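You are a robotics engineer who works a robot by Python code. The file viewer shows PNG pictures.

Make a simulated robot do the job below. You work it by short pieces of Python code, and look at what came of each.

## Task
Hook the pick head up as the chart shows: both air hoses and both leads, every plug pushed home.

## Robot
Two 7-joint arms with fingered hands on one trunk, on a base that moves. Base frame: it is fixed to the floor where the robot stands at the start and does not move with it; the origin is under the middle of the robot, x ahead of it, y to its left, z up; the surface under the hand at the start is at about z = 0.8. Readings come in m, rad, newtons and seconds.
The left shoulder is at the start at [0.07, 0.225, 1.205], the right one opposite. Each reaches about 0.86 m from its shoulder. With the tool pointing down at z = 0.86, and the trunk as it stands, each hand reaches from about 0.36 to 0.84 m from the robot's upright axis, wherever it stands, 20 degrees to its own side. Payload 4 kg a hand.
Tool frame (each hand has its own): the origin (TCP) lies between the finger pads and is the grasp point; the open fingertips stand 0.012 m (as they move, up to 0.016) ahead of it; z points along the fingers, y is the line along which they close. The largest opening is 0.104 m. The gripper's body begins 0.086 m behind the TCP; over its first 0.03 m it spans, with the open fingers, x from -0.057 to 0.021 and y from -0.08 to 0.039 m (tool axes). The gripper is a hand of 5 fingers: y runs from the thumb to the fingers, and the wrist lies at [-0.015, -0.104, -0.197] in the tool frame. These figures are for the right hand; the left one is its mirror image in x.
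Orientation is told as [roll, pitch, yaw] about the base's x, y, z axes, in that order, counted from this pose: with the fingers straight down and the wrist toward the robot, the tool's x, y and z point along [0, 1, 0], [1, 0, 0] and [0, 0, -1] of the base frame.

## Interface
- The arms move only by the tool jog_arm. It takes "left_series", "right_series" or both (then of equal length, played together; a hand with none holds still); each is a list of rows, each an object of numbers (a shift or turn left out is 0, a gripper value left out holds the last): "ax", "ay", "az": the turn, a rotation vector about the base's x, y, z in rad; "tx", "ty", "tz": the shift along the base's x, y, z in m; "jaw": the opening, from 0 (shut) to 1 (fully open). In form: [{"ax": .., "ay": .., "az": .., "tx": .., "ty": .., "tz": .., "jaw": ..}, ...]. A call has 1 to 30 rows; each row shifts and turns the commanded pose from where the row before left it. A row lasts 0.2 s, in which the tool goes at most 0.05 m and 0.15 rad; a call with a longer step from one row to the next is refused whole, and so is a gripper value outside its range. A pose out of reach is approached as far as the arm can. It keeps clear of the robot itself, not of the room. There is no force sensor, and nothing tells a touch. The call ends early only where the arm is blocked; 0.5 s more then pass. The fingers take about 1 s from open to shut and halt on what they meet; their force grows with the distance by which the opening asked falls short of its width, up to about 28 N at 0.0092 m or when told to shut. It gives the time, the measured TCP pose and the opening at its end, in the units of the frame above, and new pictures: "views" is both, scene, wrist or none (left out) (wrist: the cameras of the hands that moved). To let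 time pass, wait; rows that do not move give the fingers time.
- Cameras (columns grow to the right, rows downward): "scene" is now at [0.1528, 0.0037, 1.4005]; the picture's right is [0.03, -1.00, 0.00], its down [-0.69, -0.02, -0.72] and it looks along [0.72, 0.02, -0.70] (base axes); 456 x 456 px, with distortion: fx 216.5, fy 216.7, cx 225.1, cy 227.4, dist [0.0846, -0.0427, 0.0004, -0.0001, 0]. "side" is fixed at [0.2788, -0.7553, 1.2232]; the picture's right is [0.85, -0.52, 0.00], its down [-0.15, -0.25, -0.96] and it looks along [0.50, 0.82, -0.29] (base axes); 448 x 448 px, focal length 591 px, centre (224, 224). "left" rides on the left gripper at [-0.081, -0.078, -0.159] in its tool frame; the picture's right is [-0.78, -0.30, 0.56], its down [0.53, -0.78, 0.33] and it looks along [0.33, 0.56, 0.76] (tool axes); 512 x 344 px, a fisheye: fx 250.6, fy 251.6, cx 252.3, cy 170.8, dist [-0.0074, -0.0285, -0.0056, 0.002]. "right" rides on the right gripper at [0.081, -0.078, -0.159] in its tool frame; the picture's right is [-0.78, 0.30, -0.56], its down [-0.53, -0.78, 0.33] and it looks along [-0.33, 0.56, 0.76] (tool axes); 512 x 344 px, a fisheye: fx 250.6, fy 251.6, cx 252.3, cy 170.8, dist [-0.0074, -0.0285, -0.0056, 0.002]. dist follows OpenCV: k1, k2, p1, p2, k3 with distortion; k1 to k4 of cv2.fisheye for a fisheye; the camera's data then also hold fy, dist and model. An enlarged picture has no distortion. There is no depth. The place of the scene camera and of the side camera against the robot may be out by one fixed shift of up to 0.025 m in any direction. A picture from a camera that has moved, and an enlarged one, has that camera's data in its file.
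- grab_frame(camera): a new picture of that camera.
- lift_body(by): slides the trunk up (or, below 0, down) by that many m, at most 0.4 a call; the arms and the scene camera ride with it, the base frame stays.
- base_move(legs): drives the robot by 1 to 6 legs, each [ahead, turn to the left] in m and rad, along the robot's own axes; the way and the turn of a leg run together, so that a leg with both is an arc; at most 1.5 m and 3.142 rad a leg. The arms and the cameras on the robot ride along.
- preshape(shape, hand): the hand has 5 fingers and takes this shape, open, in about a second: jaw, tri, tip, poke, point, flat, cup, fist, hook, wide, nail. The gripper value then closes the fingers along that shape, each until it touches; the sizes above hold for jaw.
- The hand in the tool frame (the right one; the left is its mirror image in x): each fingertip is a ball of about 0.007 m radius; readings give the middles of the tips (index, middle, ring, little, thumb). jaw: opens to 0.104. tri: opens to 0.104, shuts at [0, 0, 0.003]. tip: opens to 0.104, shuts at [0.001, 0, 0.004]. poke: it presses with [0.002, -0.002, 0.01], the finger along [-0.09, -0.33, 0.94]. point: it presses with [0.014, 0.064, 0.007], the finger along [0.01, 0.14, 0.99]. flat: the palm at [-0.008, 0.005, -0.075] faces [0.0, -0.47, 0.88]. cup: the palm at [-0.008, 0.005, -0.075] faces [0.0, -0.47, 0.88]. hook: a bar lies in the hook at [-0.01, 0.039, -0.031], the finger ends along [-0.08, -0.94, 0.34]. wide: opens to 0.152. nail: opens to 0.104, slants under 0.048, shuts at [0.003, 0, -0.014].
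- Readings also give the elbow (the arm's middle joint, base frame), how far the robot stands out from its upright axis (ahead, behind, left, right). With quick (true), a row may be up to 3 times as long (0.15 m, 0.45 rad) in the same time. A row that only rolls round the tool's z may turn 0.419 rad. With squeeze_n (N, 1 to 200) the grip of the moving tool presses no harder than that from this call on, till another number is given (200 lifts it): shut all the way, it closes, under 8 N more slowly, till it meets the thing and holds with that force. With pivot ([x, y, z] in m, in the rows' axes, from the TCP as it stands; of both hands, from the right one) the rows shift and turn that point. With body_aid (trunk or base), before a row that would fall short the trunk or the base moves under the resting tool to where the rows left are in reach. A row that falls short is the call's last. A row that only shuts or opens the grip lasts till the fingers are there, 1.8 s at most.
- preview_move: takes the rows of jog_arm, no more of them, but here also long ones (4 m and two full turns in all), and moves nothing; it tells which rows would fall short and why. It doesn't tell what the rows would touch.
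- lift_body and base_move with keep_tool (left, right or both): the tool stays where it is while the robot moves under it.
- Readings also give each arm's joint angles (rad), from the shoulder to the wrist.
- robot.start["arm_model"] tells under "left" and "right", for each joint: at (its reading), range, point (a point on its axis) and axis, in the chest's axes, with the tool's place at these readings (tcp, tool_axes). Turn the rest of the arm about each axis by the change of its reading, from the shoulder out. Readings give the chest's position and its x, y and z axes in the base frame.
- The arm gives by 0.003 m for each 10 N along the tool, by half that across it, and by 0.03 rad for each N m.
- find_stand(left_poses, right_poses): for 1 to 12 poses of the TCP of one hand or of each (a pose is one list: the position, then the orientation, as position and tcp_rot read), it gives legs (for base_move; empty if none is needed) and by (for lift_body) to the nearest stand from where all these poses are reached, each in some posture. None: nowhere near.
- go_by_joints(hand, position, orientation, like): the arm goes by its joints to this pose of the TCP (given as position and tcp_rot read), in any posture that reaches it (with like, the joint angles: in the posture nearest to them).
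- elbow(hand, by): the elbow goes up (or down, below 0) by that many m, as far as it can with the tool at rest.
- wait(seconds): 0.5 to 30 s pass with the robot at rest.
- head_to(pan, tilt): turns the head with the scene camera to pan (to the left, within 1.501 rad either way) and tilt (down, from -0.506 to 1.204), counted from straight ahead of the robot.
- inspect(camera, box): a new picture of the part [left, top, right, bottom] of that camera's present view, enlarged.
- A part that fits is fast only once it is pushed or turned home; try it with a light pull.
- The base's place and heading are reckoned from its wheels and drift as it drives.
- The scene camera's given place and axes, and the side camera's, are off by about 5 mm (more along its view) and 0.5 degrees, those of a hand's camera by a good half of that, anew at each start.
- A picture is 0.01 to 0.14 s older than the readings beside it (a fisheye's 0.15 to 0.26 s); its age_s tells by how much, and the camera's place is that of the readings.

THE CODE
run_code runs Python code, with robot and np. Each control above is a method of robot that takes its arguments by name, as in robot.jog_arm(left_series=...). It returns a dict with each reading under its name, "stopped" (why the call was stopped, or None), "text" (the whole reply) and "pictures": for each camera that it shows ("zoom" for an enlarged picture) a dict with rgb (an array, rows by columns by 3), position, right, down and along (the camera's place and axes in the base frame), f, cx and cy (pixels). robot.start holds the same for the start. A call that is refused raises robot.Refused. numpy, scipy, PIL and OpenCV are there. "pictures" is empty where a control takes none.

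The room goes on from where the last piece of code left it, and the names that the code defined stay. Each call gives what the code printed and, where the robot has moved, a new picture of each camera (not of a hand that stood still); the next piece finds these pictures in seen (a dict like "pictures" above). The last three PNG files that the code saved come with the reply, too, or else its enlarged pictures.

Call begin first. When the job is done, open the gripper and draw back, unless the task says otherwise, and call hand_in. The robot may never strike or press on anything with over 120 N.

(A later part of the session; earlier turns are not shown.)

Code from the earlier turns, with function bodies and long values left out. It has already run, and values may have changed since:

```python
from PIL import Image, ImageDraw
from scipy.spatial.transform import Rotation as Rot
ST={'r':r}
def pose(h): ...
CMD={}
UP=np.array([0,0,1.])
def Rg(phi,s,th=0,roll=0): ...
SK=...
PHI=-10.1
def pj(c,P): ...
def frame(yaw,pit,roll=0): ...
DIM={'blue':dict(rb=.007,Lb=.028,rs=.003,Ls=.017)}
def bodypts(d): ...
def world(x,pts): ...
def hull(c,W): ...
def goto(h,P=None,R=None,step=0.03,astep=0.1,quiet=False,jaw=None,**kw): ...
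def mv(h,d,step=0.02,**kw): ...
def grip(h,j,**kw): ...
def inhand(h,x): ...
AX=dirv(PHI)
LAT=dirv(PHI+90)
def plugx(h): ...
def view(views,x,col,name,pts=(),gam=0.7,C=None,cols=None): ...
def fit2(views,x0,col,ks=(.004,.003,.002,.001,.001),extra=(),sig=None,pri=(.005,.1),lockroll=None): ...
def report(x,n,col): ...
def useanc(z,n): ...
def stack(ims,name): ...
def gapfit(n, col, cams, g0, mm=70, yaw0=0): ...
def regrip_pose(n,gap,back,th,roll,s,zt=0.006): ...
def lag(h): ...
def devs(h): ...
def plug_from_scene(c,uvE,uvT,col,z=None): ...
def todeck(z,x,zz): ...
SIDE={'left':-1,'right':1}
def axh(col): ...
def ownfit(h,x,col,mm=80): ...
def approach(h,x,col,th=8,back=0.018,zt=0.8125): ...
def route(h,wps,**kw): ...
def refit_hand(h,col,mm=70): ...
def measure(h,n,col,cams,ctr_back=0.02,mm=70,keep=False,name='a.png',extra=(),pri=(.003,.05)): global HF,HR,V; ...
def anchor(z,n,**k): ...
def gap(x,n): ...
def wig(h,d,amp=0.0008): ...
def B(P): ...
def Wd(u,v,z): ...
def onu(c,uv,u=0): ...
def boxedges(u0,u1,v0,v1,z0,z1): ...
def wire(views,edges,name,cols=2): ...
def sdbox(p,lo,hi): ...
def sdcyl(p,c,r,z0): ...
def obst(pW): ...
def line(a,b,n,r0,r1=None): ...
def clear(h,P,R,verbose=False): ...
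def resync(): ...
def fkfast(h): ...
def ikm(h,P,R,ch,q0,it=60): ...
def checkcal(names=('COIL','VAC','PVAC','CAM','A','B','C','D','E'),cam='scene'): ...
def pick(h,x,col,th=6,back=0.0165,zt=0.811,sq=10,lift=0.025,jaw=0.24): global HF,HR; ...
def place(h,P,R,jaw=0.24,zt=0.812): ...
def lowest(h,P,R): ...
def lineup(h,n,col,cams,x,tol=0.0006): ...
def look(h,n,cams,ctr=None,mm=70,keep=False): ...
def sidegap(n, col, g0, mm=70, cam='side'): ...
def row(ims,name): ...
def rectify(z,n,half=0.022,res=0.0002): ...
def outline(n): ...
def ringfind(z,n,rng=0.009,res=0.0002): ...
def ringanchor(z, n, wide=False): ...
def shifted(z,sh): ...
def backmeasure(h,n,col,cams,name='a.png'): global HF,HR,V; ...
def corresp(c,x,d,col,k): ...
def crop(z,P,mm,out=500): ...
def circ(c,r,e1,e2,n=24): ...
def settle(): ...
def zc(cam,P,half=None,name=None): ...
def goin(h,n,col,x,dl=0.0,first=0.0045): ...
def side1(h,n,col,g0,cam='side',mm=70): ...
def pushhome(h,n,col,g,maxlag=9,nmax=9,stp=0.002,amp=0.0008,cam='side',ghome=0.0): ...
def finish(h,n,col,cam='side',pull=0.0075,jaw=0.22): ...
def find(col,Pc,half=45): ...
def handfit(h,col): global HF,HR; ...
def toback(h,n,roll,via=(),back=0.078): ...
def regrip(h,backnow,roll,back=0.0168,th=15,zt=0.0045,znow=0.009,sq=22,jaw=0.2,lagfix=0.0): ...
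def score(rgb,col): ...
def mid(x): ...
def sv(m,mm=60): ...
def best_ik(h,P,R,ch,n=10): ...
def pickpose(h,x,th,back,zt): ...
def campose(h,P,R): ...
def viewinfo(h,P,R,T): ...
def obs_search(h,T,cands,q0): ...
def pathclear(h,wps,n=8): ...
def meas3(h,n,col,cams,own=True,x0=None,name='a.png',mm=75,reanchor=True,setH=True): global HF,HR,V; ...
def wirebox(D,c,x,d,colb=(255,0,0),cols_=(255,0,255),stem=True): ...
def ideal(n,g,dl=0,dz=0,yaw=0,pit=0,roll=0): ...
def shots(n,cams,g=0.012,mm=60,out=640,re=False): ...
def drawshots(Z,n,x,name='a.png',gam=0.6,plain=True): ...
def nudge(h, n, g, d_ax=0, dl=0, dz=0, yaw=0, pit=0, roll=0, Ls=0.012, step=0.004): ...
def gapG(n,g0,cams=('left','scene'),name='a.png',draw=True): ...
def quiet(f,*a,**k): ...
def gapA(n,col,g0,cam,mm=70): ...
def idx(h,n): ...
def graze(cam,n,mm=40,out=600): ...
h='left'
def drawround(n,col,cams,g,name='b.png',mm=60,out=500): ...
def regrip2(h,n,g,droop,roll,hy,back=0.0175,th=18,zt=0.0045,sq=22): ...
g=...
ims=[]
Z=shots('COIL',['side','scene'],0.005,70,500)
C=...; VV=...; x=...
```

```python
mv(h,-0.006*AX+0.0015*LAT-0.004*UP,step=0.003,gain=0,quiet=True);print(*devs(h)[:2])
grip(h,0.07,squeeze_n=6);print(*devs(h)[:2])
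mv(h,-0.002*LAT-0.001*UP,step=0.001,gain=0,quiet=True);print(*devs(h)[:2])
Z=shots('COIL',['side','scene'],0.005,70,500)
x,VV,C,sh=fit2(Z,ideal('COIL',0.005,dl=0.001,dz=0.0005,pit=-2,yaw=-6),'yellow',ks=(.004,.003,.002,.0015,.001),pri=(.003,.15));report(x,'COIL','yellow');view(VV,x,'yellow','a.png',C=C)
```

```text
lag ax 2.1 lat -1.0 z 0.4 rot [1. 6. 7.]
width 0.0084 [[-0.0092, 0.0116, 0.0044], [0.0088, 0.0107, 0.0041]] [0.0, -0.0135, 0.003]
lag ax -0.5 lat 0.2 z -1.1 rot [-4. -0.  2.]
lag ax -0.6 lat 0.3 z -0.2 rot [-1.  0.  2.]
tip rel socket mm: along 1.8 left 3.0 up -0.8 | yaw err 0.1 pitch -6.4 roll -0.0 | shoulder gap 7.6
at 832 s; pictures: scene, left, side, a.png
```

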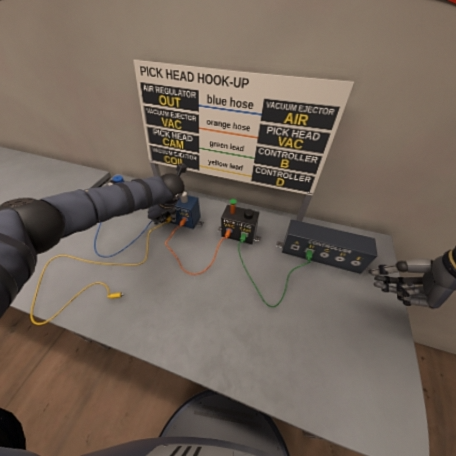

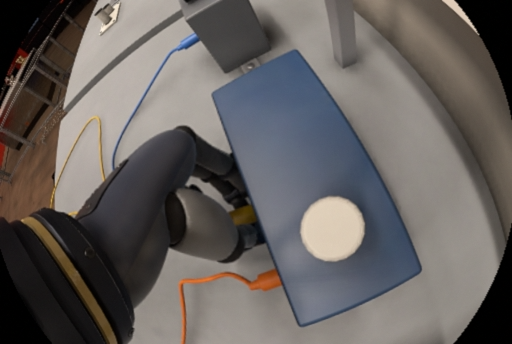

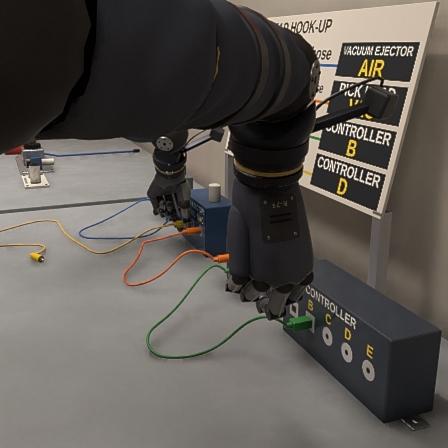

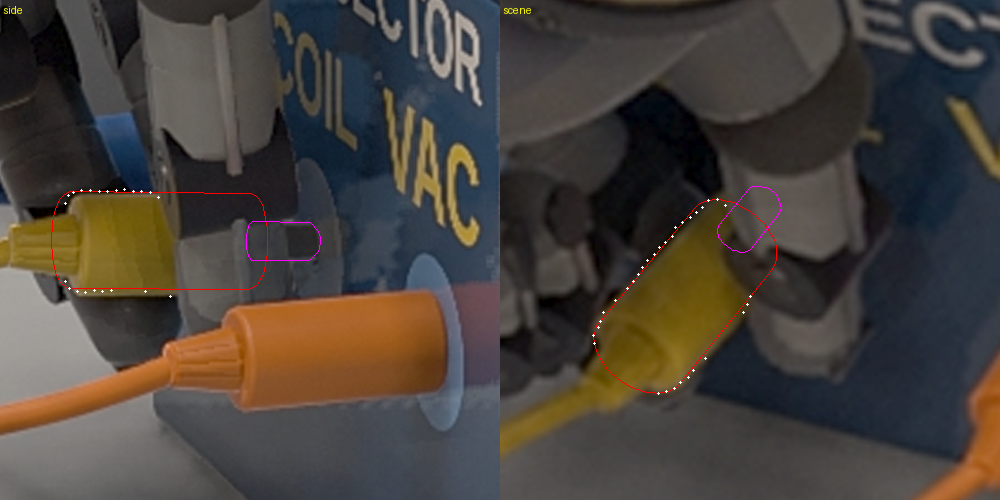

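```python
grip(h,0.125,squeeze_n=6)
print(idx(h,'COIL'))
mv(h,-0.006*AX-0.001*LAT,step=0.0015,gain=0,quiet=True);print(*devs(h)[:2],idx(h,'COIL'))
Z=shots('COIL',['side','scene'],0.005,70,500)
x,VV,C,sh=fit2(Z,ideal('COIL',0.005,dl=0.0005,dz=0,pit=0,yaw=-3),'yellow',ks=(.004,.003,.002,.0015,.001),pri=(.003,.15));report(x,'COIL','yellow');view(VV,x,'yellow','a.png',C=C)
print(inhand(h,x)[0],Rot.from_matrix(CMD[h][1]@Rg(PHI,-1,10,-10).T).as_rotvec()*57.3)
```

```text
width 0.0147 [[-0.0094, 0.0129, 0.0028], [0.0092, 0.0131, 0.0045]] [-0.0001, -0.0142, 0.0013]
-6.2
lag ax -0.5 lat 1.6 z -0.5 rot [0. 0. 0.] -10.7
tip rel socket mm: along 2.0 left 0.5 up 1.3 | yaw err -3.4 pitch -0.3 roll -0.0 | shoulder gap 7.5
[-0.0139  0.0028  0.0001] [-0.1559 -1.3271  1.386 ]
at 835 s; pictures: scene, left, side, a.png
```

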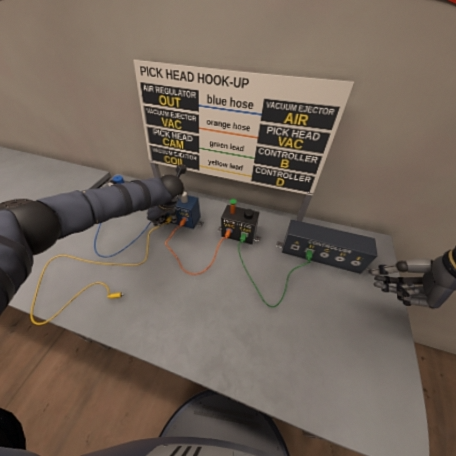

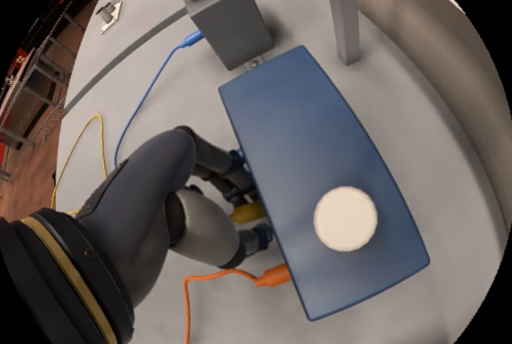

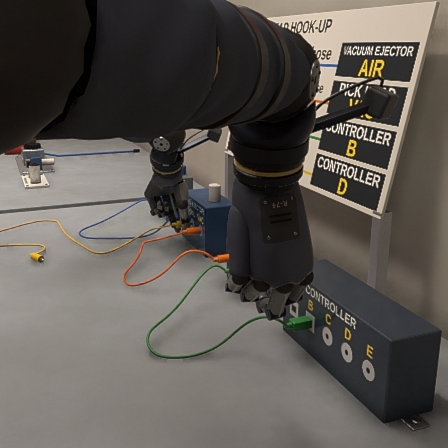

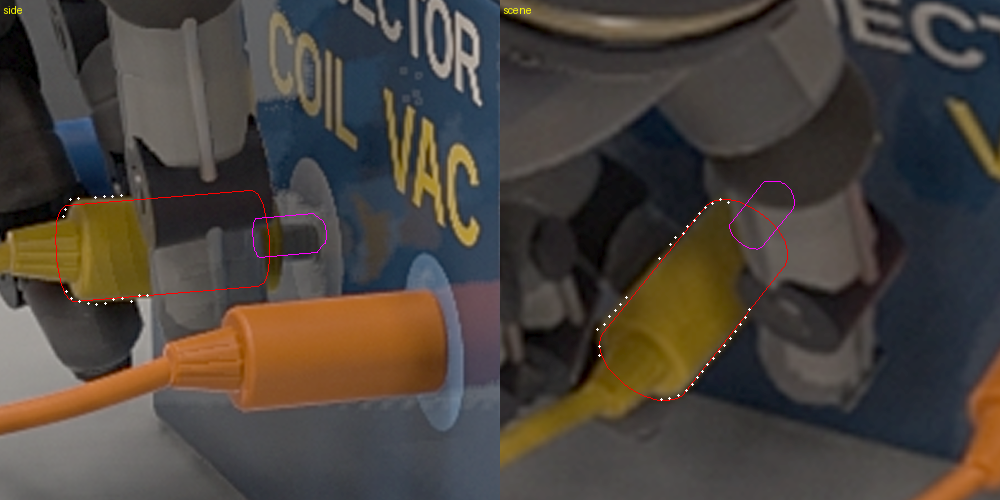

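```python
DIM['yellow']['Lb']=0.0283
grip(h,0.155,squeeze_n=6)
mv(h,0.004*UP+0.0005*AX,step=0.0015,gain=0,quiet=True);print(*devs(h)[:2],idx(h,'COIL'))
Z=shots('COIL',['side','scene'],0.005,70,500)
x,VV,C,sh=fit2(Z,ideal('COIL',0.0058,dl=0.0005,dz=0,pit=2,yaw=-3),'yellow',ks=(.003,.002,.0015,.001),pri=(.002,.15));report(x,'COIL','yellow');view(VV,x,'yellow','a.png',C=C)
hf,hr=inhand(h,x);print(hf,hf-0.0145*hr[:,0])
```

```text
width 0.014 [[-0.009, 0.0153, 0.0038], [0.0093, 0.0142, 0.0043]] [-0.0001, -0.0152, 0.003]
lag ax -1.0 lat 1.4 z 0.0 rot [-2. -1.  1.] -10.3
tip rel socket mm: along 3.3 left 1.9 up -0.8 | yaw err 1.2 pitch -5.6 roll -0.0 | shoulder gap 6.2
[-0.0137  0.0043  0.0052] [0.0001 0.0041 0.001 ]
at 837 s; pictures: scene, left, side, a.png
```

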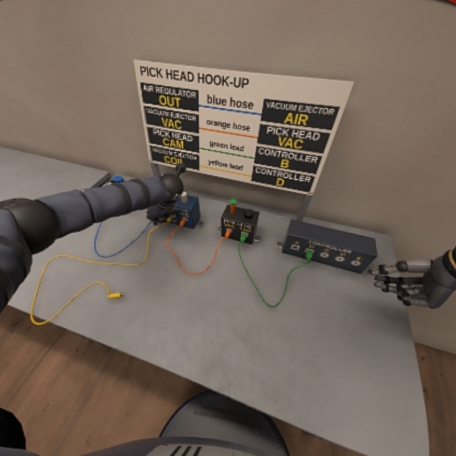

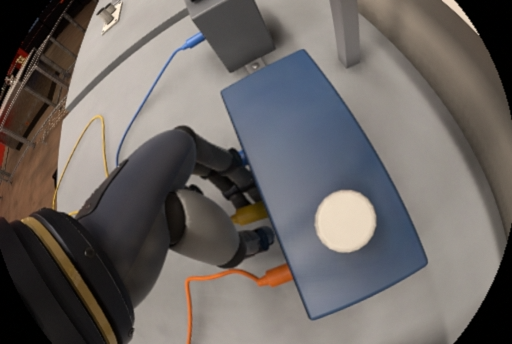

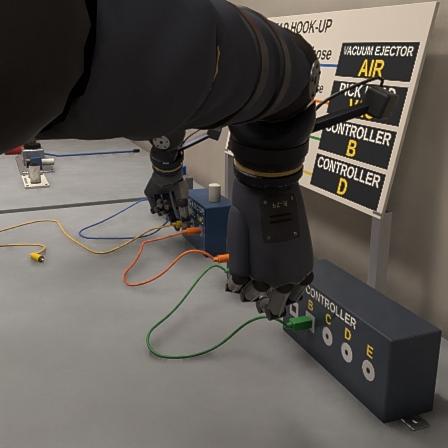

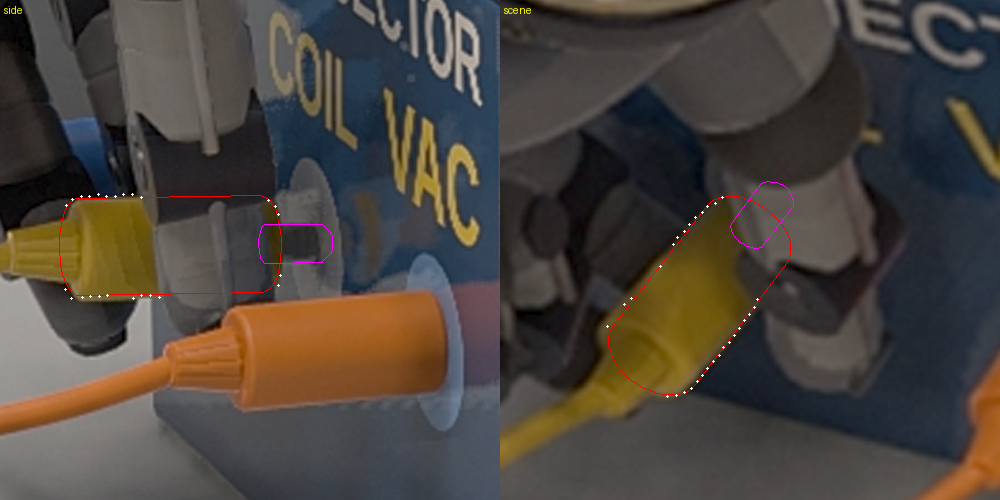

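```python
def regrip3(h,n,g,pit,yaw,roll,hy,back=0.0145,th=10,zt=0.0055,sq=10,frac=0.9):
    d=frame(np.radians(PHI+yaw),np.radians(pit))[:,0]
    piv=SK[n]+0.0015*AX;G=piv-(g+0.0015+back)*d
    R1=Rg(PHI+yaw,SIDE[h],th+pit,roll);P1=G-R1@np.array([0,hy,zt])
    print('move',((P1-CMD[h][0])*1000).round(1));clear(h,P1,R1,True)
    goto(h,P1,R1,step=0.002,astep=0.04,gain=0,quiet=True);print(*devs(h)[:2])
    grip(h,0.0,squeeze_n=sq);print(*devs(h)[:2])
    Q=Rot.from_rotvec(np.radians(pit*frac)*LAT-np.radians(yaw*frac)*UP).as_matrix()
    goto(h,piv+Q@(P1-piv),Q@R1,step=0.001,astep=0.03,gain=0,quiet=True);print(*devs(h)[:2],ST['r'][h+'_grip_width'],idx(h,n))
grip(h,0.185)
regrip3(h,'COIL',0.0058,-5,-4,-10,0.0017)
x,im=side1(h,'COIL','yellow',[0.0058]);g=gap(x,'COIL')
drawround('COIL','yellow',['side','scene'],g,out=600)
```

```text
width 0.0165 [[-0.0092, 0.0159, 0.0042], [0.0091, 0.0167, 0.0032]] [-0.0006, -0.0161, 0.0031]
move [0.4 3.2 4.4]
{'ej': (0.0, 22), 'white': (0.03, 12)}
lag ax -0.9 lat 0.6 z -1.1 rot [-0.  1.  2.]
width 0.0092 [[-0.0084, 0.0114, 0.0037], [0.0089, 0.013, 0.0034]] [-0.0004, -0.0117, 0.0033]
lag ax -0.9 lat 0.6 z -0.6 rot [-0.  1.  4.]
lag ax -2.2 lat 0.3 z -1.8 rot [ 3. -2.  2.] 0.0097 -9.9
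  gap 6.0 shoulder up 0.1 pitch 1.0 (n=34)
at 842 s; pictures: scene, left, side, b.png
```

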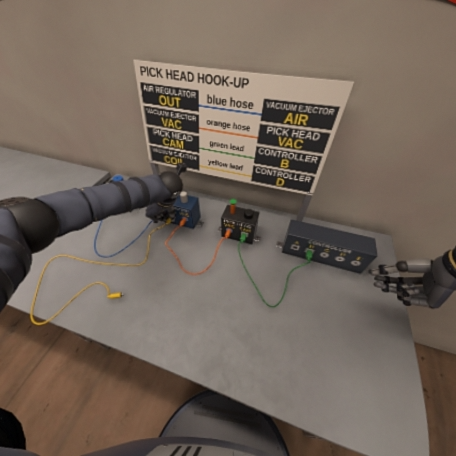

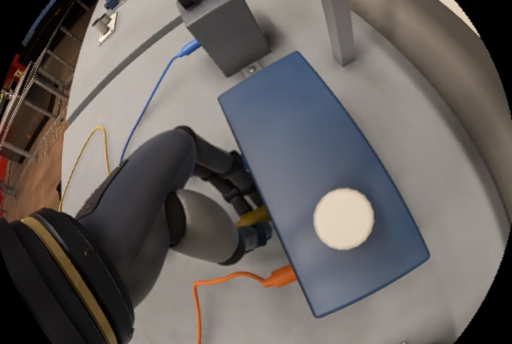

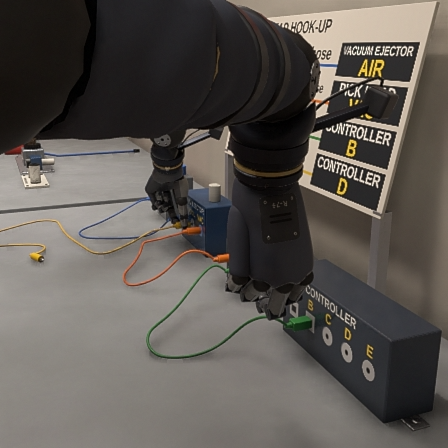

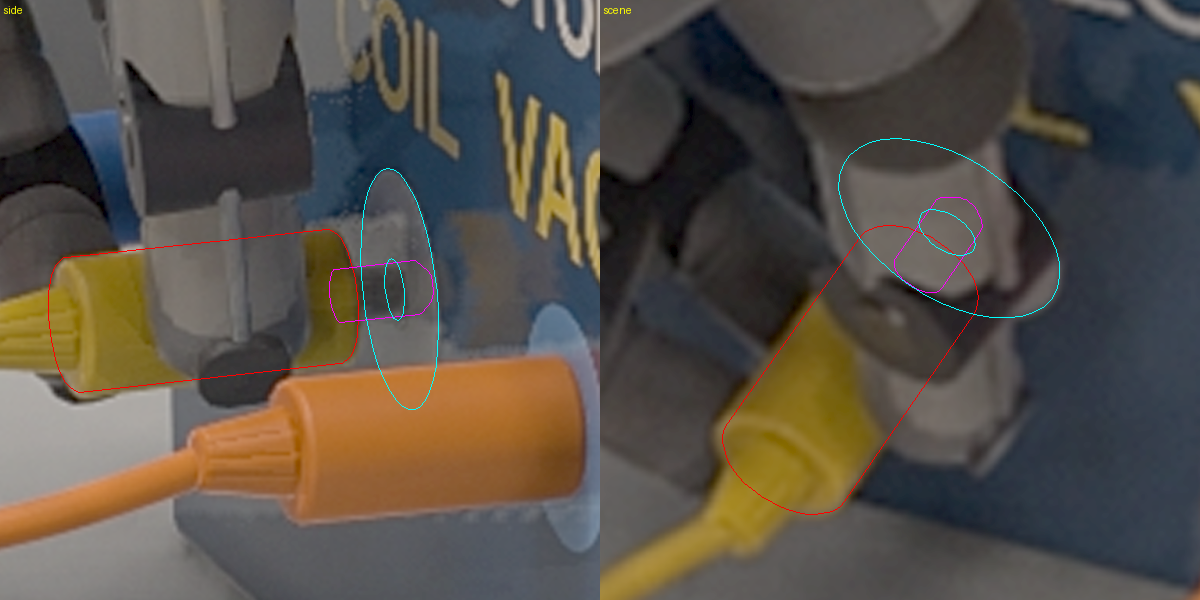

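```python
def drawtips(h,n,col,g,cams=('side','scene'),off=np.zeros(3),name='b.png',mm=70,out=600):
    Z=shots(n,cams,g,mm,out);ims=[];P,R=pose(h);T=[P+off+R@np.array(ST['r'][h+'_fingertips'][i]) for i in(0,1,4)]
    print('tips behind shoulder / lat / up (mm):',[np.round([-(t-SK[n])@AX*1e3-g*1e3,(t-SK[n])@LAT*1e3,(t-SK[n])[2]*1e3],1).tolist() for t in T])
    for c in Z:
        im=Image.fromarray(c['rgb']).point(lambda v:255*(v/255)**0.55);D=ImageDraw.Draw(im);xi=ideal(n,g)
        uv,hv=hull(c,world(xi,bodypts(DIM[col])));D.line([tuple(p) for p in uv[np.r_[hv,hv[:1]]]],fill=(255,0,0),width=1)
        for t,cl in zip(T,((0,255,0),(0,255,255),(255,255,255))):
            p=pj(c,t);r=0.007*c['f']/((t-c['position'])@c['along']);D.ellipse([p[0]-r,p[1]-r,p[0]+r,p[1]+r],outline=cl)
        ims.append(im)
    row(ims,name)
OFFL=0.0001*AX+0.0041*LAT+0.001*UP
drawtips(h,'COIL','yellow',g,off=OFFL)
```

```text
tips behind shoulder / lat / up (mm): [[3.9, 13.9, 4.4], [21.0, 15.4, 1.6], [12.3, -8.9, 7.3]]
at 842 s; pictures: b.png
```

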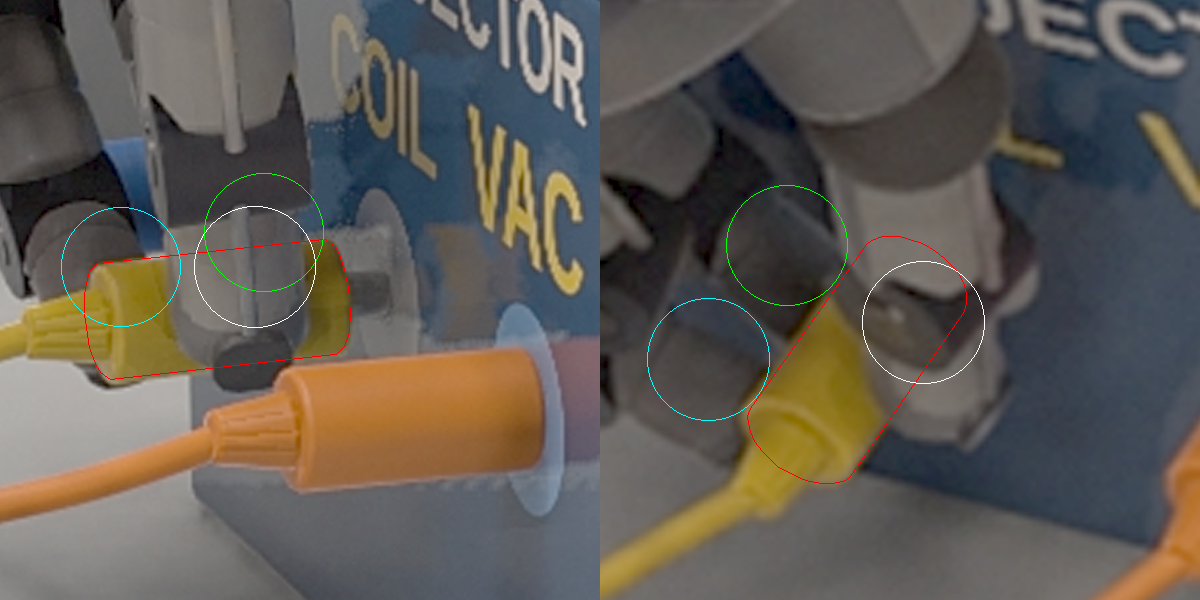

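```python
grip(h,0.18)
regrip3(h,'COIL',0.0058,0.5,0,-10,0.0017,back=0.015,th=10,zt=0.0052,sq=10)
grip(h,0.0,squeeze_n=18);w0=ST['r']['left_grip_width']
drawtips(h,'COIL','yellow',0.0058,off=OFFL,name='a.png')
def pushY(h,n,g,w0,nmax=6,stp=0.0015,maxlag=7,cam='side'):
    for i in range(nmax):
        wig(h,stp,0.0005);w=ST['r'][h+'_grip_width'];print(*devs(h)[:2],w,idx(h,n),end=' ')
        x,im=side1(h,n,'yellow',[g,max(0,g-0.002),max(0,g-0.005)],cam);g=gap(x,n)
        if lag(h)>maxlag or g<-0.0002 or w<w0-0.0022 or abs(np.degrees(x[4]))>3.5: break
    return g
g=pushY(h,'COIL',0.0058,w0,nmax=3)
drawtips(h,'COIL','yellow',g,off=OFFL)
```

```text
width 0.0171 [[-0.0087, 0.0161, 0.004], [0.0084, 0.0167, 0.0037]] [-0.0002, -0.0172, 0.0025]
move [-0.5 -0.1 -0.7]
{'ej': (0.002, 22), 'white': (0.034, 13)}
lag ax -1.4 lat 1.6 z -0.9 rot [-1. -3.  4.]
width 0.0074 [[-0.0088, 0.0109, 0.0046], [0.0086, 0.0102, 0.0041]] [-0.0005, -0.0137, 0.0033]
lag ax -1.6 lat 1.6 z -1.0 rot [-1. -3.  4.]
lag ax -1.7 lat 1.6 z -0.7 rot [-6. -4.  2.] 0.0073 -10.5
width 0.0074 [[-0.0088, 0.0109, 0.0046], [0.0086, 0.0102, 0.0041]] [0.0003, -0.0128, 0.0033]
tips behind shoulder / lat / up (mm): [[4.5, 11.7, 2.2], [21.7, 10.5, -0.3], [13.6, -11.7, 6.1]]
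lag ax -0.4 lat 1.7 z -0.6 rot [-6. -1.  2.] 0.007 -10.3   gap 5.9 shoulder up -0.4 pitch 1.7 (n=33)
lag ax 1.0 lat 0.6 z 0.8 rot [-4. -3.  4.] 0.007 -10.2   gap 5.9 shoulder up -0.4 pitch 2.1 (n=34)
lag ax 1.3 lat 0.9 z -0.8 rot [-4. -1.  3.] 0.0069 -9.1   gap 5.8 shoulder up -0.3 pitch 1.2 (n=31)
tips behind shoulder / lat / up (mm): [[3.2, 12.6, 2.3], [20.4, 11.4, -0.1], [12.2, -10.5, 6.2]]
at 853 s; pictures: scene, side, a.png, b.png
```

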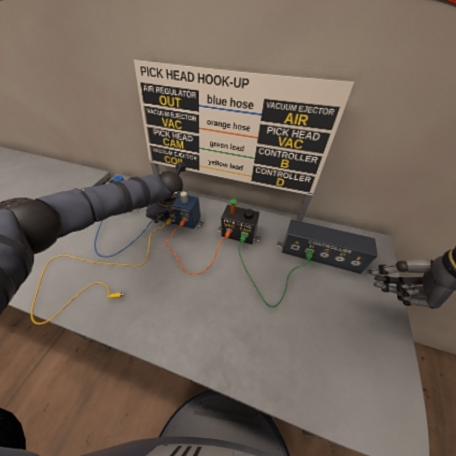

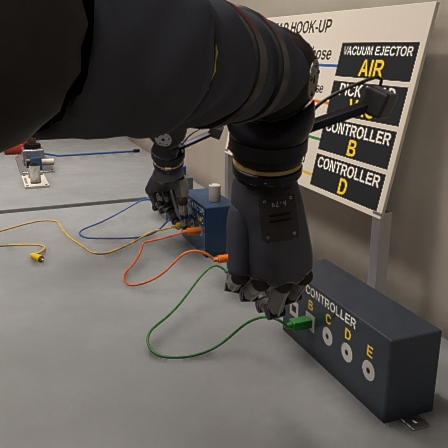

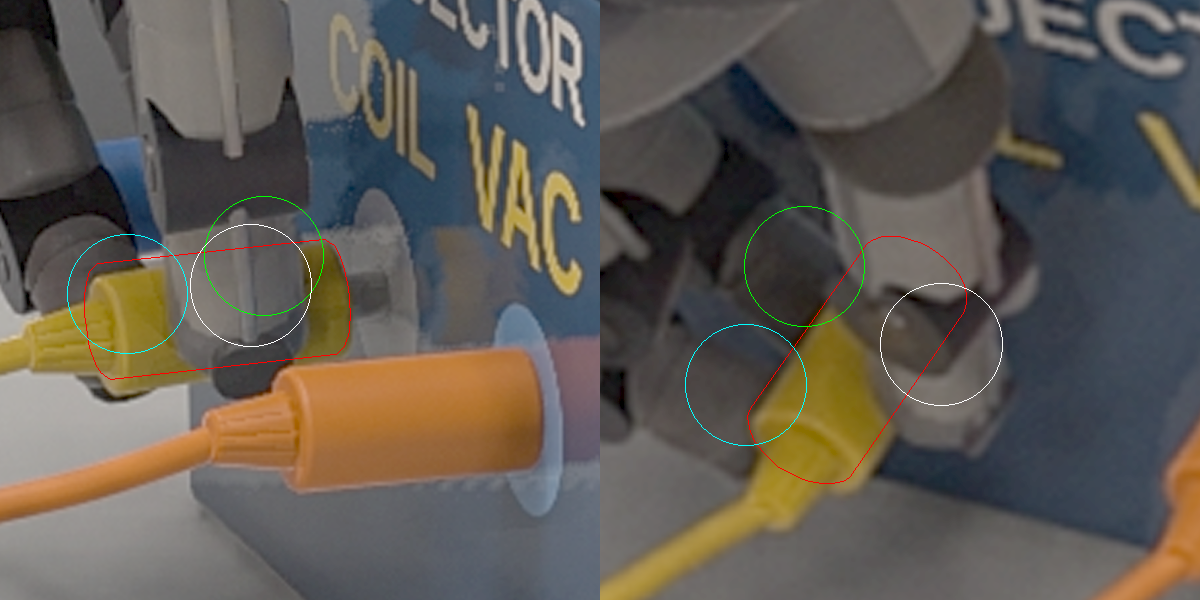

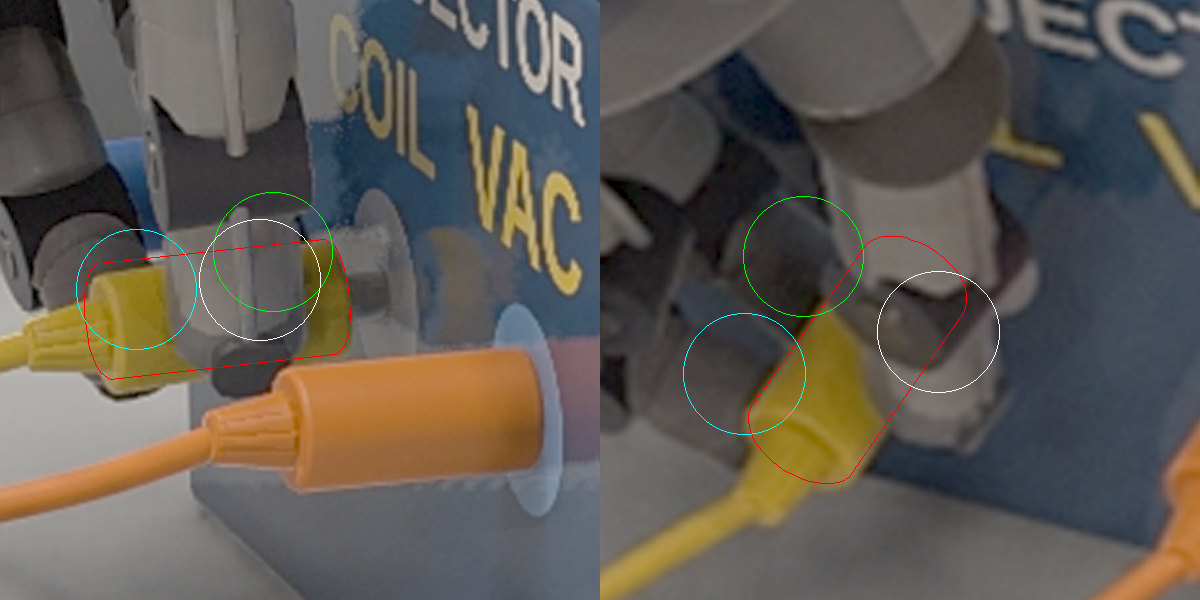

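```python
mv(h,0.0005*UP+0.0005*LAT,gain=0,quiet=True)
g=pushY(h,'COIL',g,w0,nmax=4,stp=0.0015,maxlag=6.5)
drawtips(h,'COIL','yellow',g,off=OFFL)
```

```text
lag ax 2.3 lat -0.5 z -1.5 rot [-4.  2.  1.] 0.0078 -7.9   gap 5.3 shoulder up -0.1 pitch 2.0 (n=36)
lag ax 3.3 lat -0.6 z -1.4 rot [-3. -0.  4.] 0.0078 -7.5   gap 4.9 shoulder up -0.1 pitch 0.2 (n=33)
lag ax 4.1 lat 0.0 z -0.9 rot [-3. -0.  4.] 0.0078 -6.8   gap 4.7 shoulder up -0.2 pitch 1.2 (n=34)
lag ax 5.6 lat -0.1 z -0.6 rot [-3. -0.  6.] 0.0063 -9.5   gap 4.5 shoulder up -0.1 pitch 2.3 (n=34)
tips behind shoulder / lat / up (mm): [[3.6, 12.9, 3.1], [21.3, 14.0, 1.2], [13.7, -9.0, 6.9]]
at 861 s; pictures: scene, left, side, b.png
```

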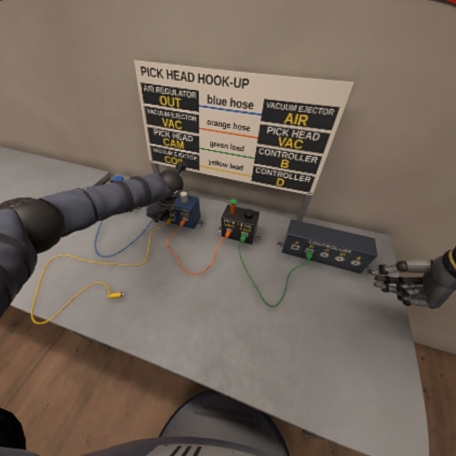

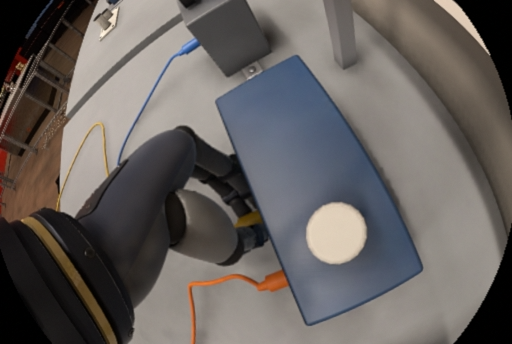

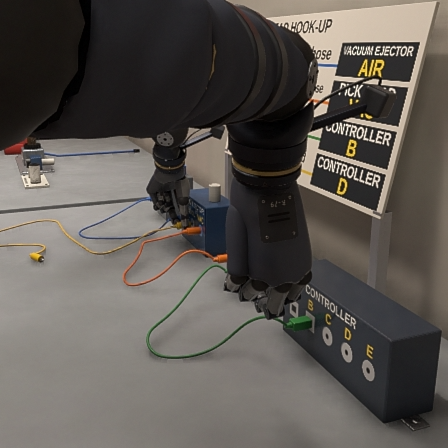

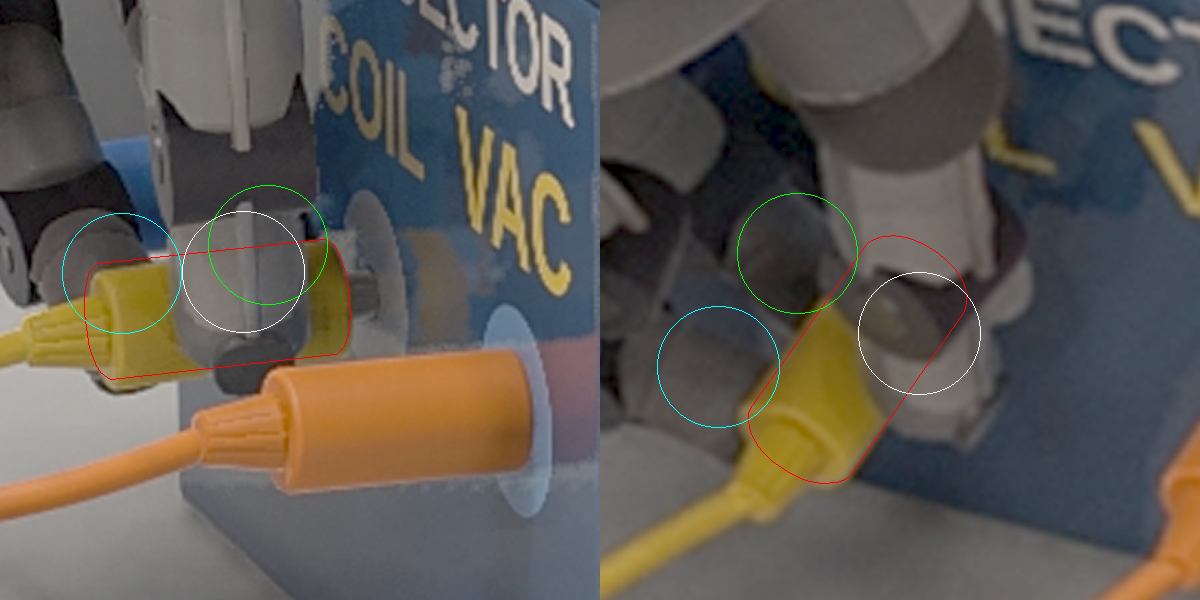

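```python
mv(h,-0.0055*AX,step=0.003,gain=0,quiet=True);print(*devs(h)[:2])
grip(h,0.18)
x,im=side1(h,'COIL','yellow',[0.0046]);g=gap(x,'COIL')
regrip3(h,'COIL',g,1,0,-10,0.0017,back=0.0168,th=10,zt=0.0052,sq=10)
drawtips(h,'COIL','yellow',g,off=OFFL)
```

```text
lag ax 1.1 lat 1.6 z -1.3 rot [-1. -1.  4.]
width 0.0161 [[-0.0081, 0.0177, 0.0051], [0.0095, 0.0164, 0.0046]] [0.0004, -0.0163, 0.0033]
  gap 3.8 shoulder up -0.7 pitch 0.7 (n=32)
move [-4.9  0.4 -0.9]
{'ej': (0.002, 22), 'white': (0.034, 13)}
lag ax 0.9 lat 0.2 z -1.3 rot [ 2. -0.  3.]
width 0.0084 [[-0.0095, 0.011, 0.0042], [0.0096, 0.0124, 0.0041]] [0.0002, -0.0119, 0.0032]
lag ax 0.9 lat 0.1 z -1.1 rot [3. 1. 3.]
lag ax 0.9 lat 0.5 z -0.8 rot [-2. -1.  6.] 0.0081 -12.4
tips behind shoulder / lat / up (mm): [[8.5, 13.3, 3.3], [27.3, 13.9, -0.2], [18.0, -9.5, 6.6]]
at 868 s; pictures: scene, left, side, b.png
```

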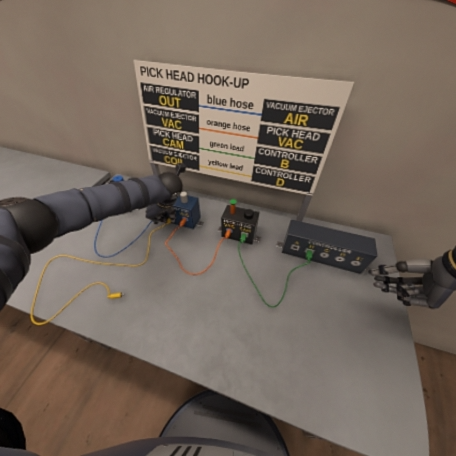

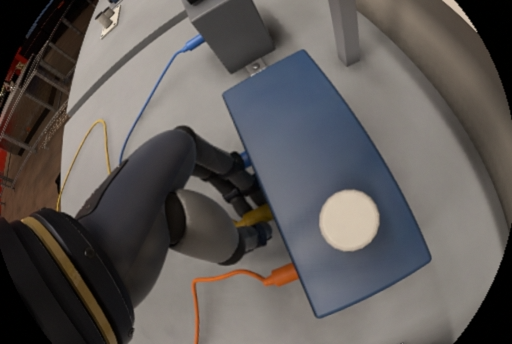

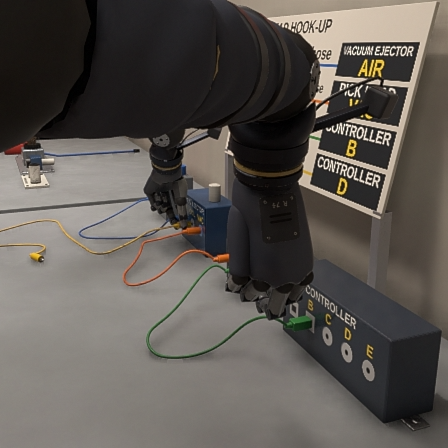

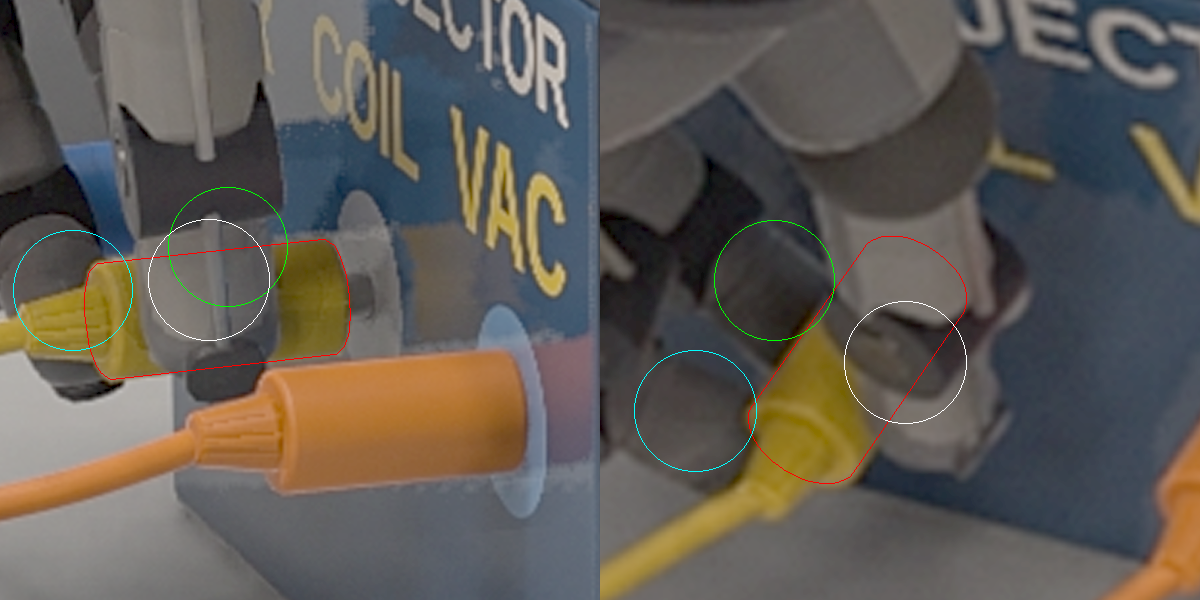

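```python
grip(h,0.17)
mv(h,0.0016*AX-0.0007*LAT,gain=0,quiet=True)
grip(h,0.0,squeeze_n=10);grip(h,0.0,squeeze_n=20);w0=ST['r']['left_grip_width'];print(*devs(h)[:2])
drawtips(h,'COIL','yellow',0.0043,off=OFFL,name='a.png')
g=pushY(h,'COIL',0.0043,w0,nmax=6,stp=0.0015,maxlag=7)
drawtips(h,'COIL','yellow',g,off=OFFL)
```

```text
width 0.0178 [[-0.0082, 0.0162, 0.0043], [0.008, 0.016, 0.0038]] [0.0, -0.0173, 0.0031]
width 0.0095 [[-0.0081, 0.012, 0.004], [0.0079, 0.0124, 0.0038]] [0.0005, -0.0122, 0.0024]
width 0.0092 [[-0.0081, 0.012, 0.004], [0.0079, 0.0124, 0.0038]] [-0.0002, -0.0103, 0.0032]
lag ax 0.2 lat 1.2 z -0.8 rot [-2. -1.  6.]
tips behind shoulder / lat / up (mm): [[7.2, 12.8, 2.6], [22.9, 12.6, -0.0], [14.9, -9.3, 6.0]]
lag ax 2.0 lat 0.8 z -0.6 rot [-1.  1.  6.] 0.0091 -11.9   gap 4.3 shoulder up 0.3 pitch -1.0 (n=33)
lag ax 3.2 lat 0.6 z -0.7 rot [-1.  1.  6.] 0.0083 -10.5   gap 4.2 shoulder up 0.2 pitch -1.2 (n=32)
lag ax 3.7 lat 1.8 z -1.2 rot [-2.  1.  5.] 0.0083 -9.2   gap 4.3 shoulder up 0.2 pitch -1.2 (n=32)
lag ax 5.0 lat 1.8 z -1.0 rot [-1.  3.  4.] 0.0083 -9.0   gap 4.1 shoulder up 0.2 pitch -0.3 (n=30)
lag ax 4.7 lat 0.9 z 0.4 rot [-2.  3.  4.] 0.0087 -7.6   gap 1.5 shoulder up 0.2 pitch -0.4 (n=34)
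lag ax 5.5 lat 2.1 z -1.3 rot [-2.  3.  4.] 0.0087 -6.9   gap 0.2 shoulder up 0.2 pitch -0.7 (n=33)
tips behind shoulder / lat / up (mm): [[6.5, 12.6, 4.8], [23.3, 11.8, 0.4], [15.3, -10.2, 6.4]]
at 884 s; pictures: scene, left, side, a.png, b.png
```

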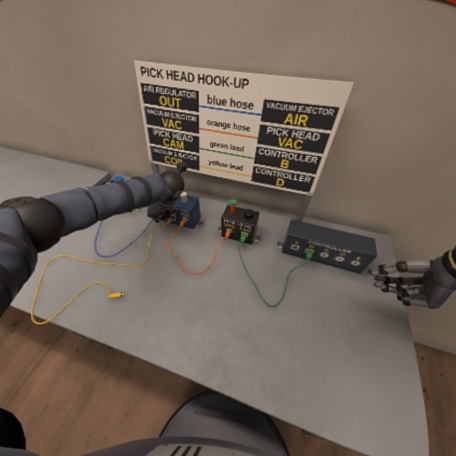

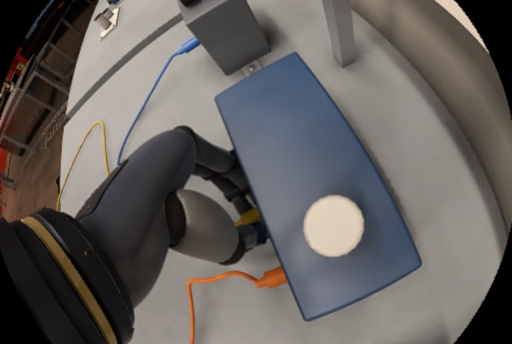

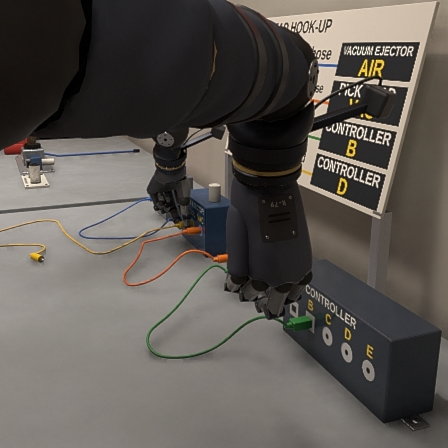

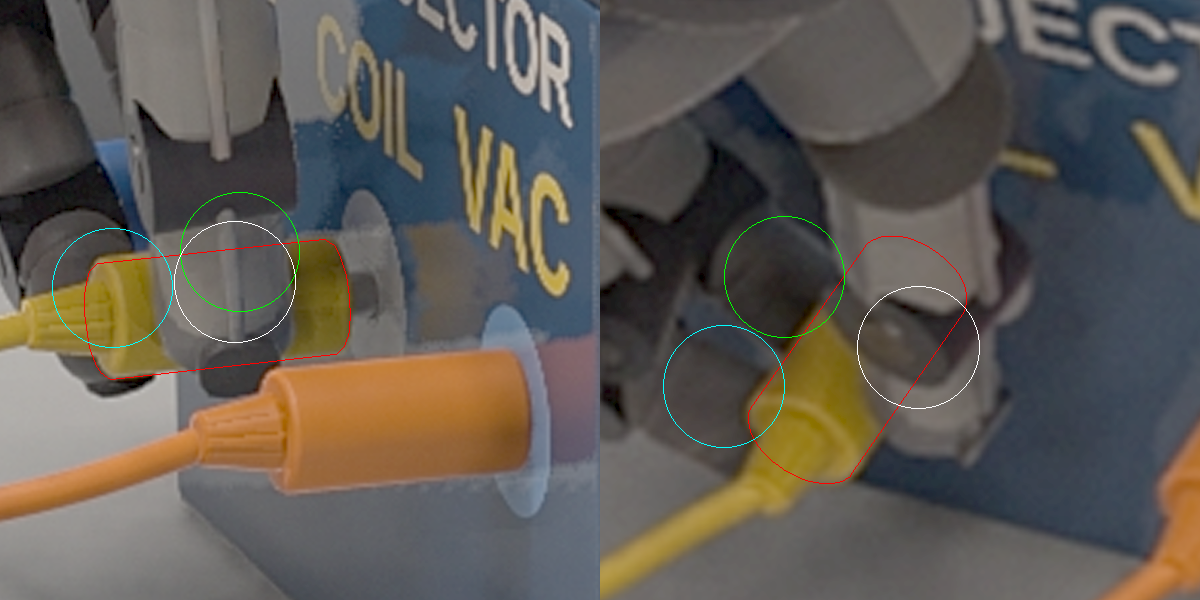

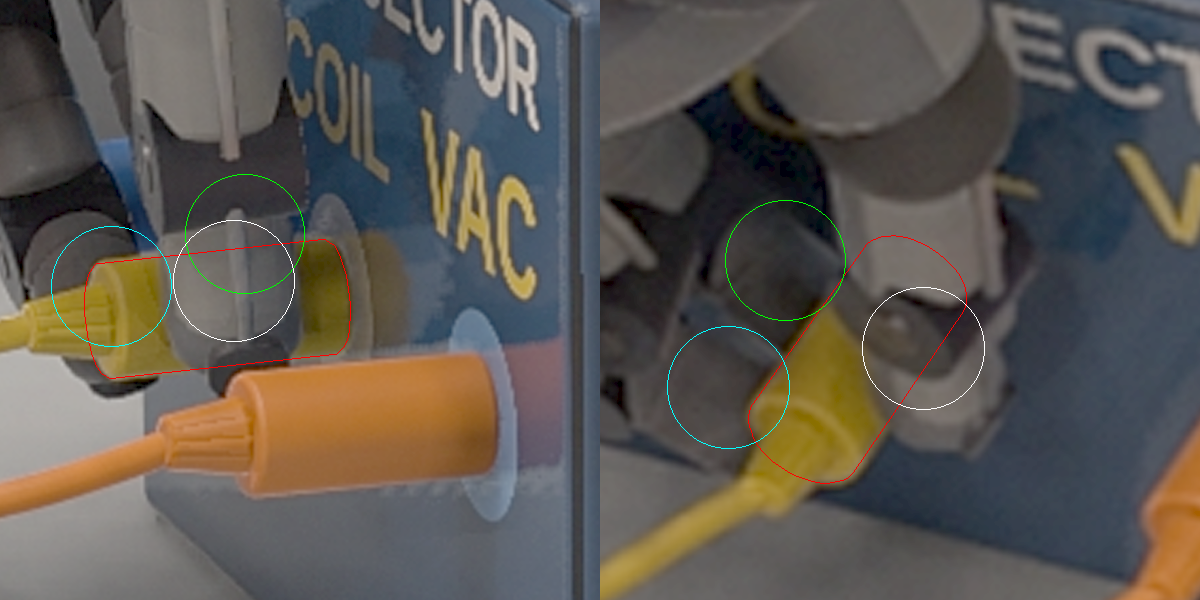

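```python
g=pushY(h,'COIL',g,w0,nmax=2,stp=0.0012,maxlag=7.5)
drawtips(h,'COIL','yellow',g,off=OFFL)
```

```text
lag ax 6.7 lat 1.2 z -0.5 rot [-2.  3.  4.] 0.0087 -6.8   gap -0.4 shoulder up 0.1 pitch -0.7 (n=34)
tips behind shoulder / lat / up (mm): [[7.2, 13.4, 4.0], [23.9, 12.6, -0.4], [15.9, -9.4, 5.6]]
at 885 s; pictures: scene, side, b.png
```

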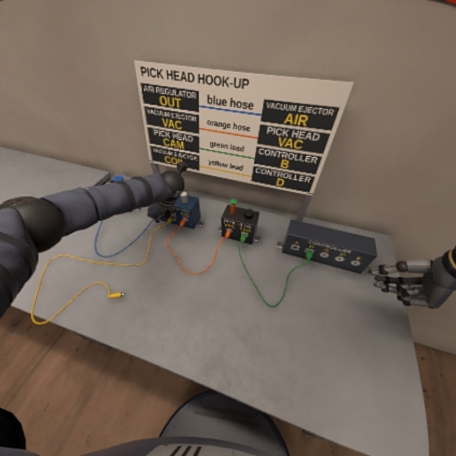

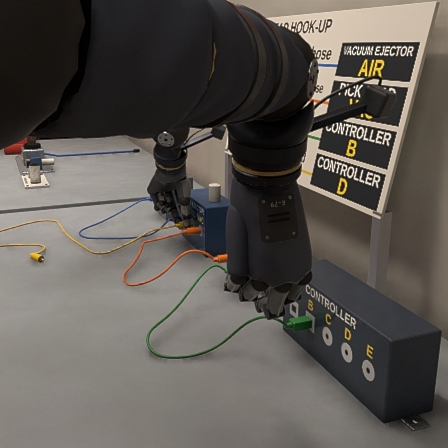

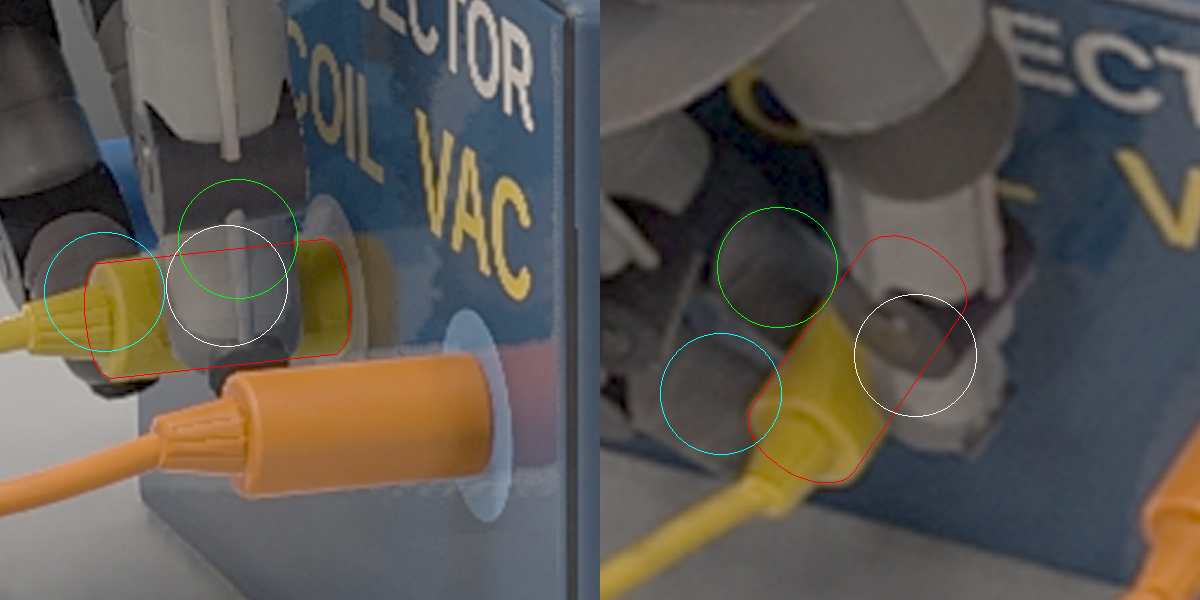

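```python
def finish2(h,n,col,cam='side',pull=-2.0,jaw=0.18):
    for i in range(6):
        mv(h,-(0.003 if lag(h)>pull+3 else 0.0015)*AX,step=0.002,gain=0,quiet=True)
        if lag(h)<pull+0.4: break
    print('pull',*devs(h)[:2],end='');side1(h,n,col,[0,0.003],cam)
    for i in range(5):
        wig(h,0.002,0.0003)
        if lag(h)>4.8: break
    print('push',*devs(h)[:2],ST['r'][h+'_grip_width'],end='');side1(h,n,col,[0,0.003],cam)
    mv(h,-(lag(h)-1.0)*0.001*AX,step=0.003,gain=0,quiet=True)
    grip(h,jaw)
finish2(h,'COIL','yellow')
mv(h,-0.002*AX,gain=0,quiet=True)
mv(h,-0.006*AX+[0,0,0.03],step=0.008,quiet=True);mv(h,-0.04*AX+[0,0,0.04],step=0.02,quiet=True)
x,im=side1(h,'COIL','yellow',[0,0.003]);im.save('a.png')
```

```text
pull lag ax -3.1 lat 2.2 z -1.4 rot [-3. -5. -2.]  gap -0.2 shoulder up 0.2 pitch -0.9 (n=32)
push lag ax 4.3 lat -0.5 z -0.2 rot [-2.  1.  7.] 0.0078  gap 0.8 shoulder up 0.3 pitch 0.7 (n=32)
width 0.0198 [[-0.0087, 0.0167, 0.0042], [0.0091, 0.0173, 0.0041]] [0.0019, -0.0172, 0.0029]
  gap 0.3 shoulder up 0.4 pitch 1.6 (n=56)
at 903 s; pictures: scene, left, side, a.png
```

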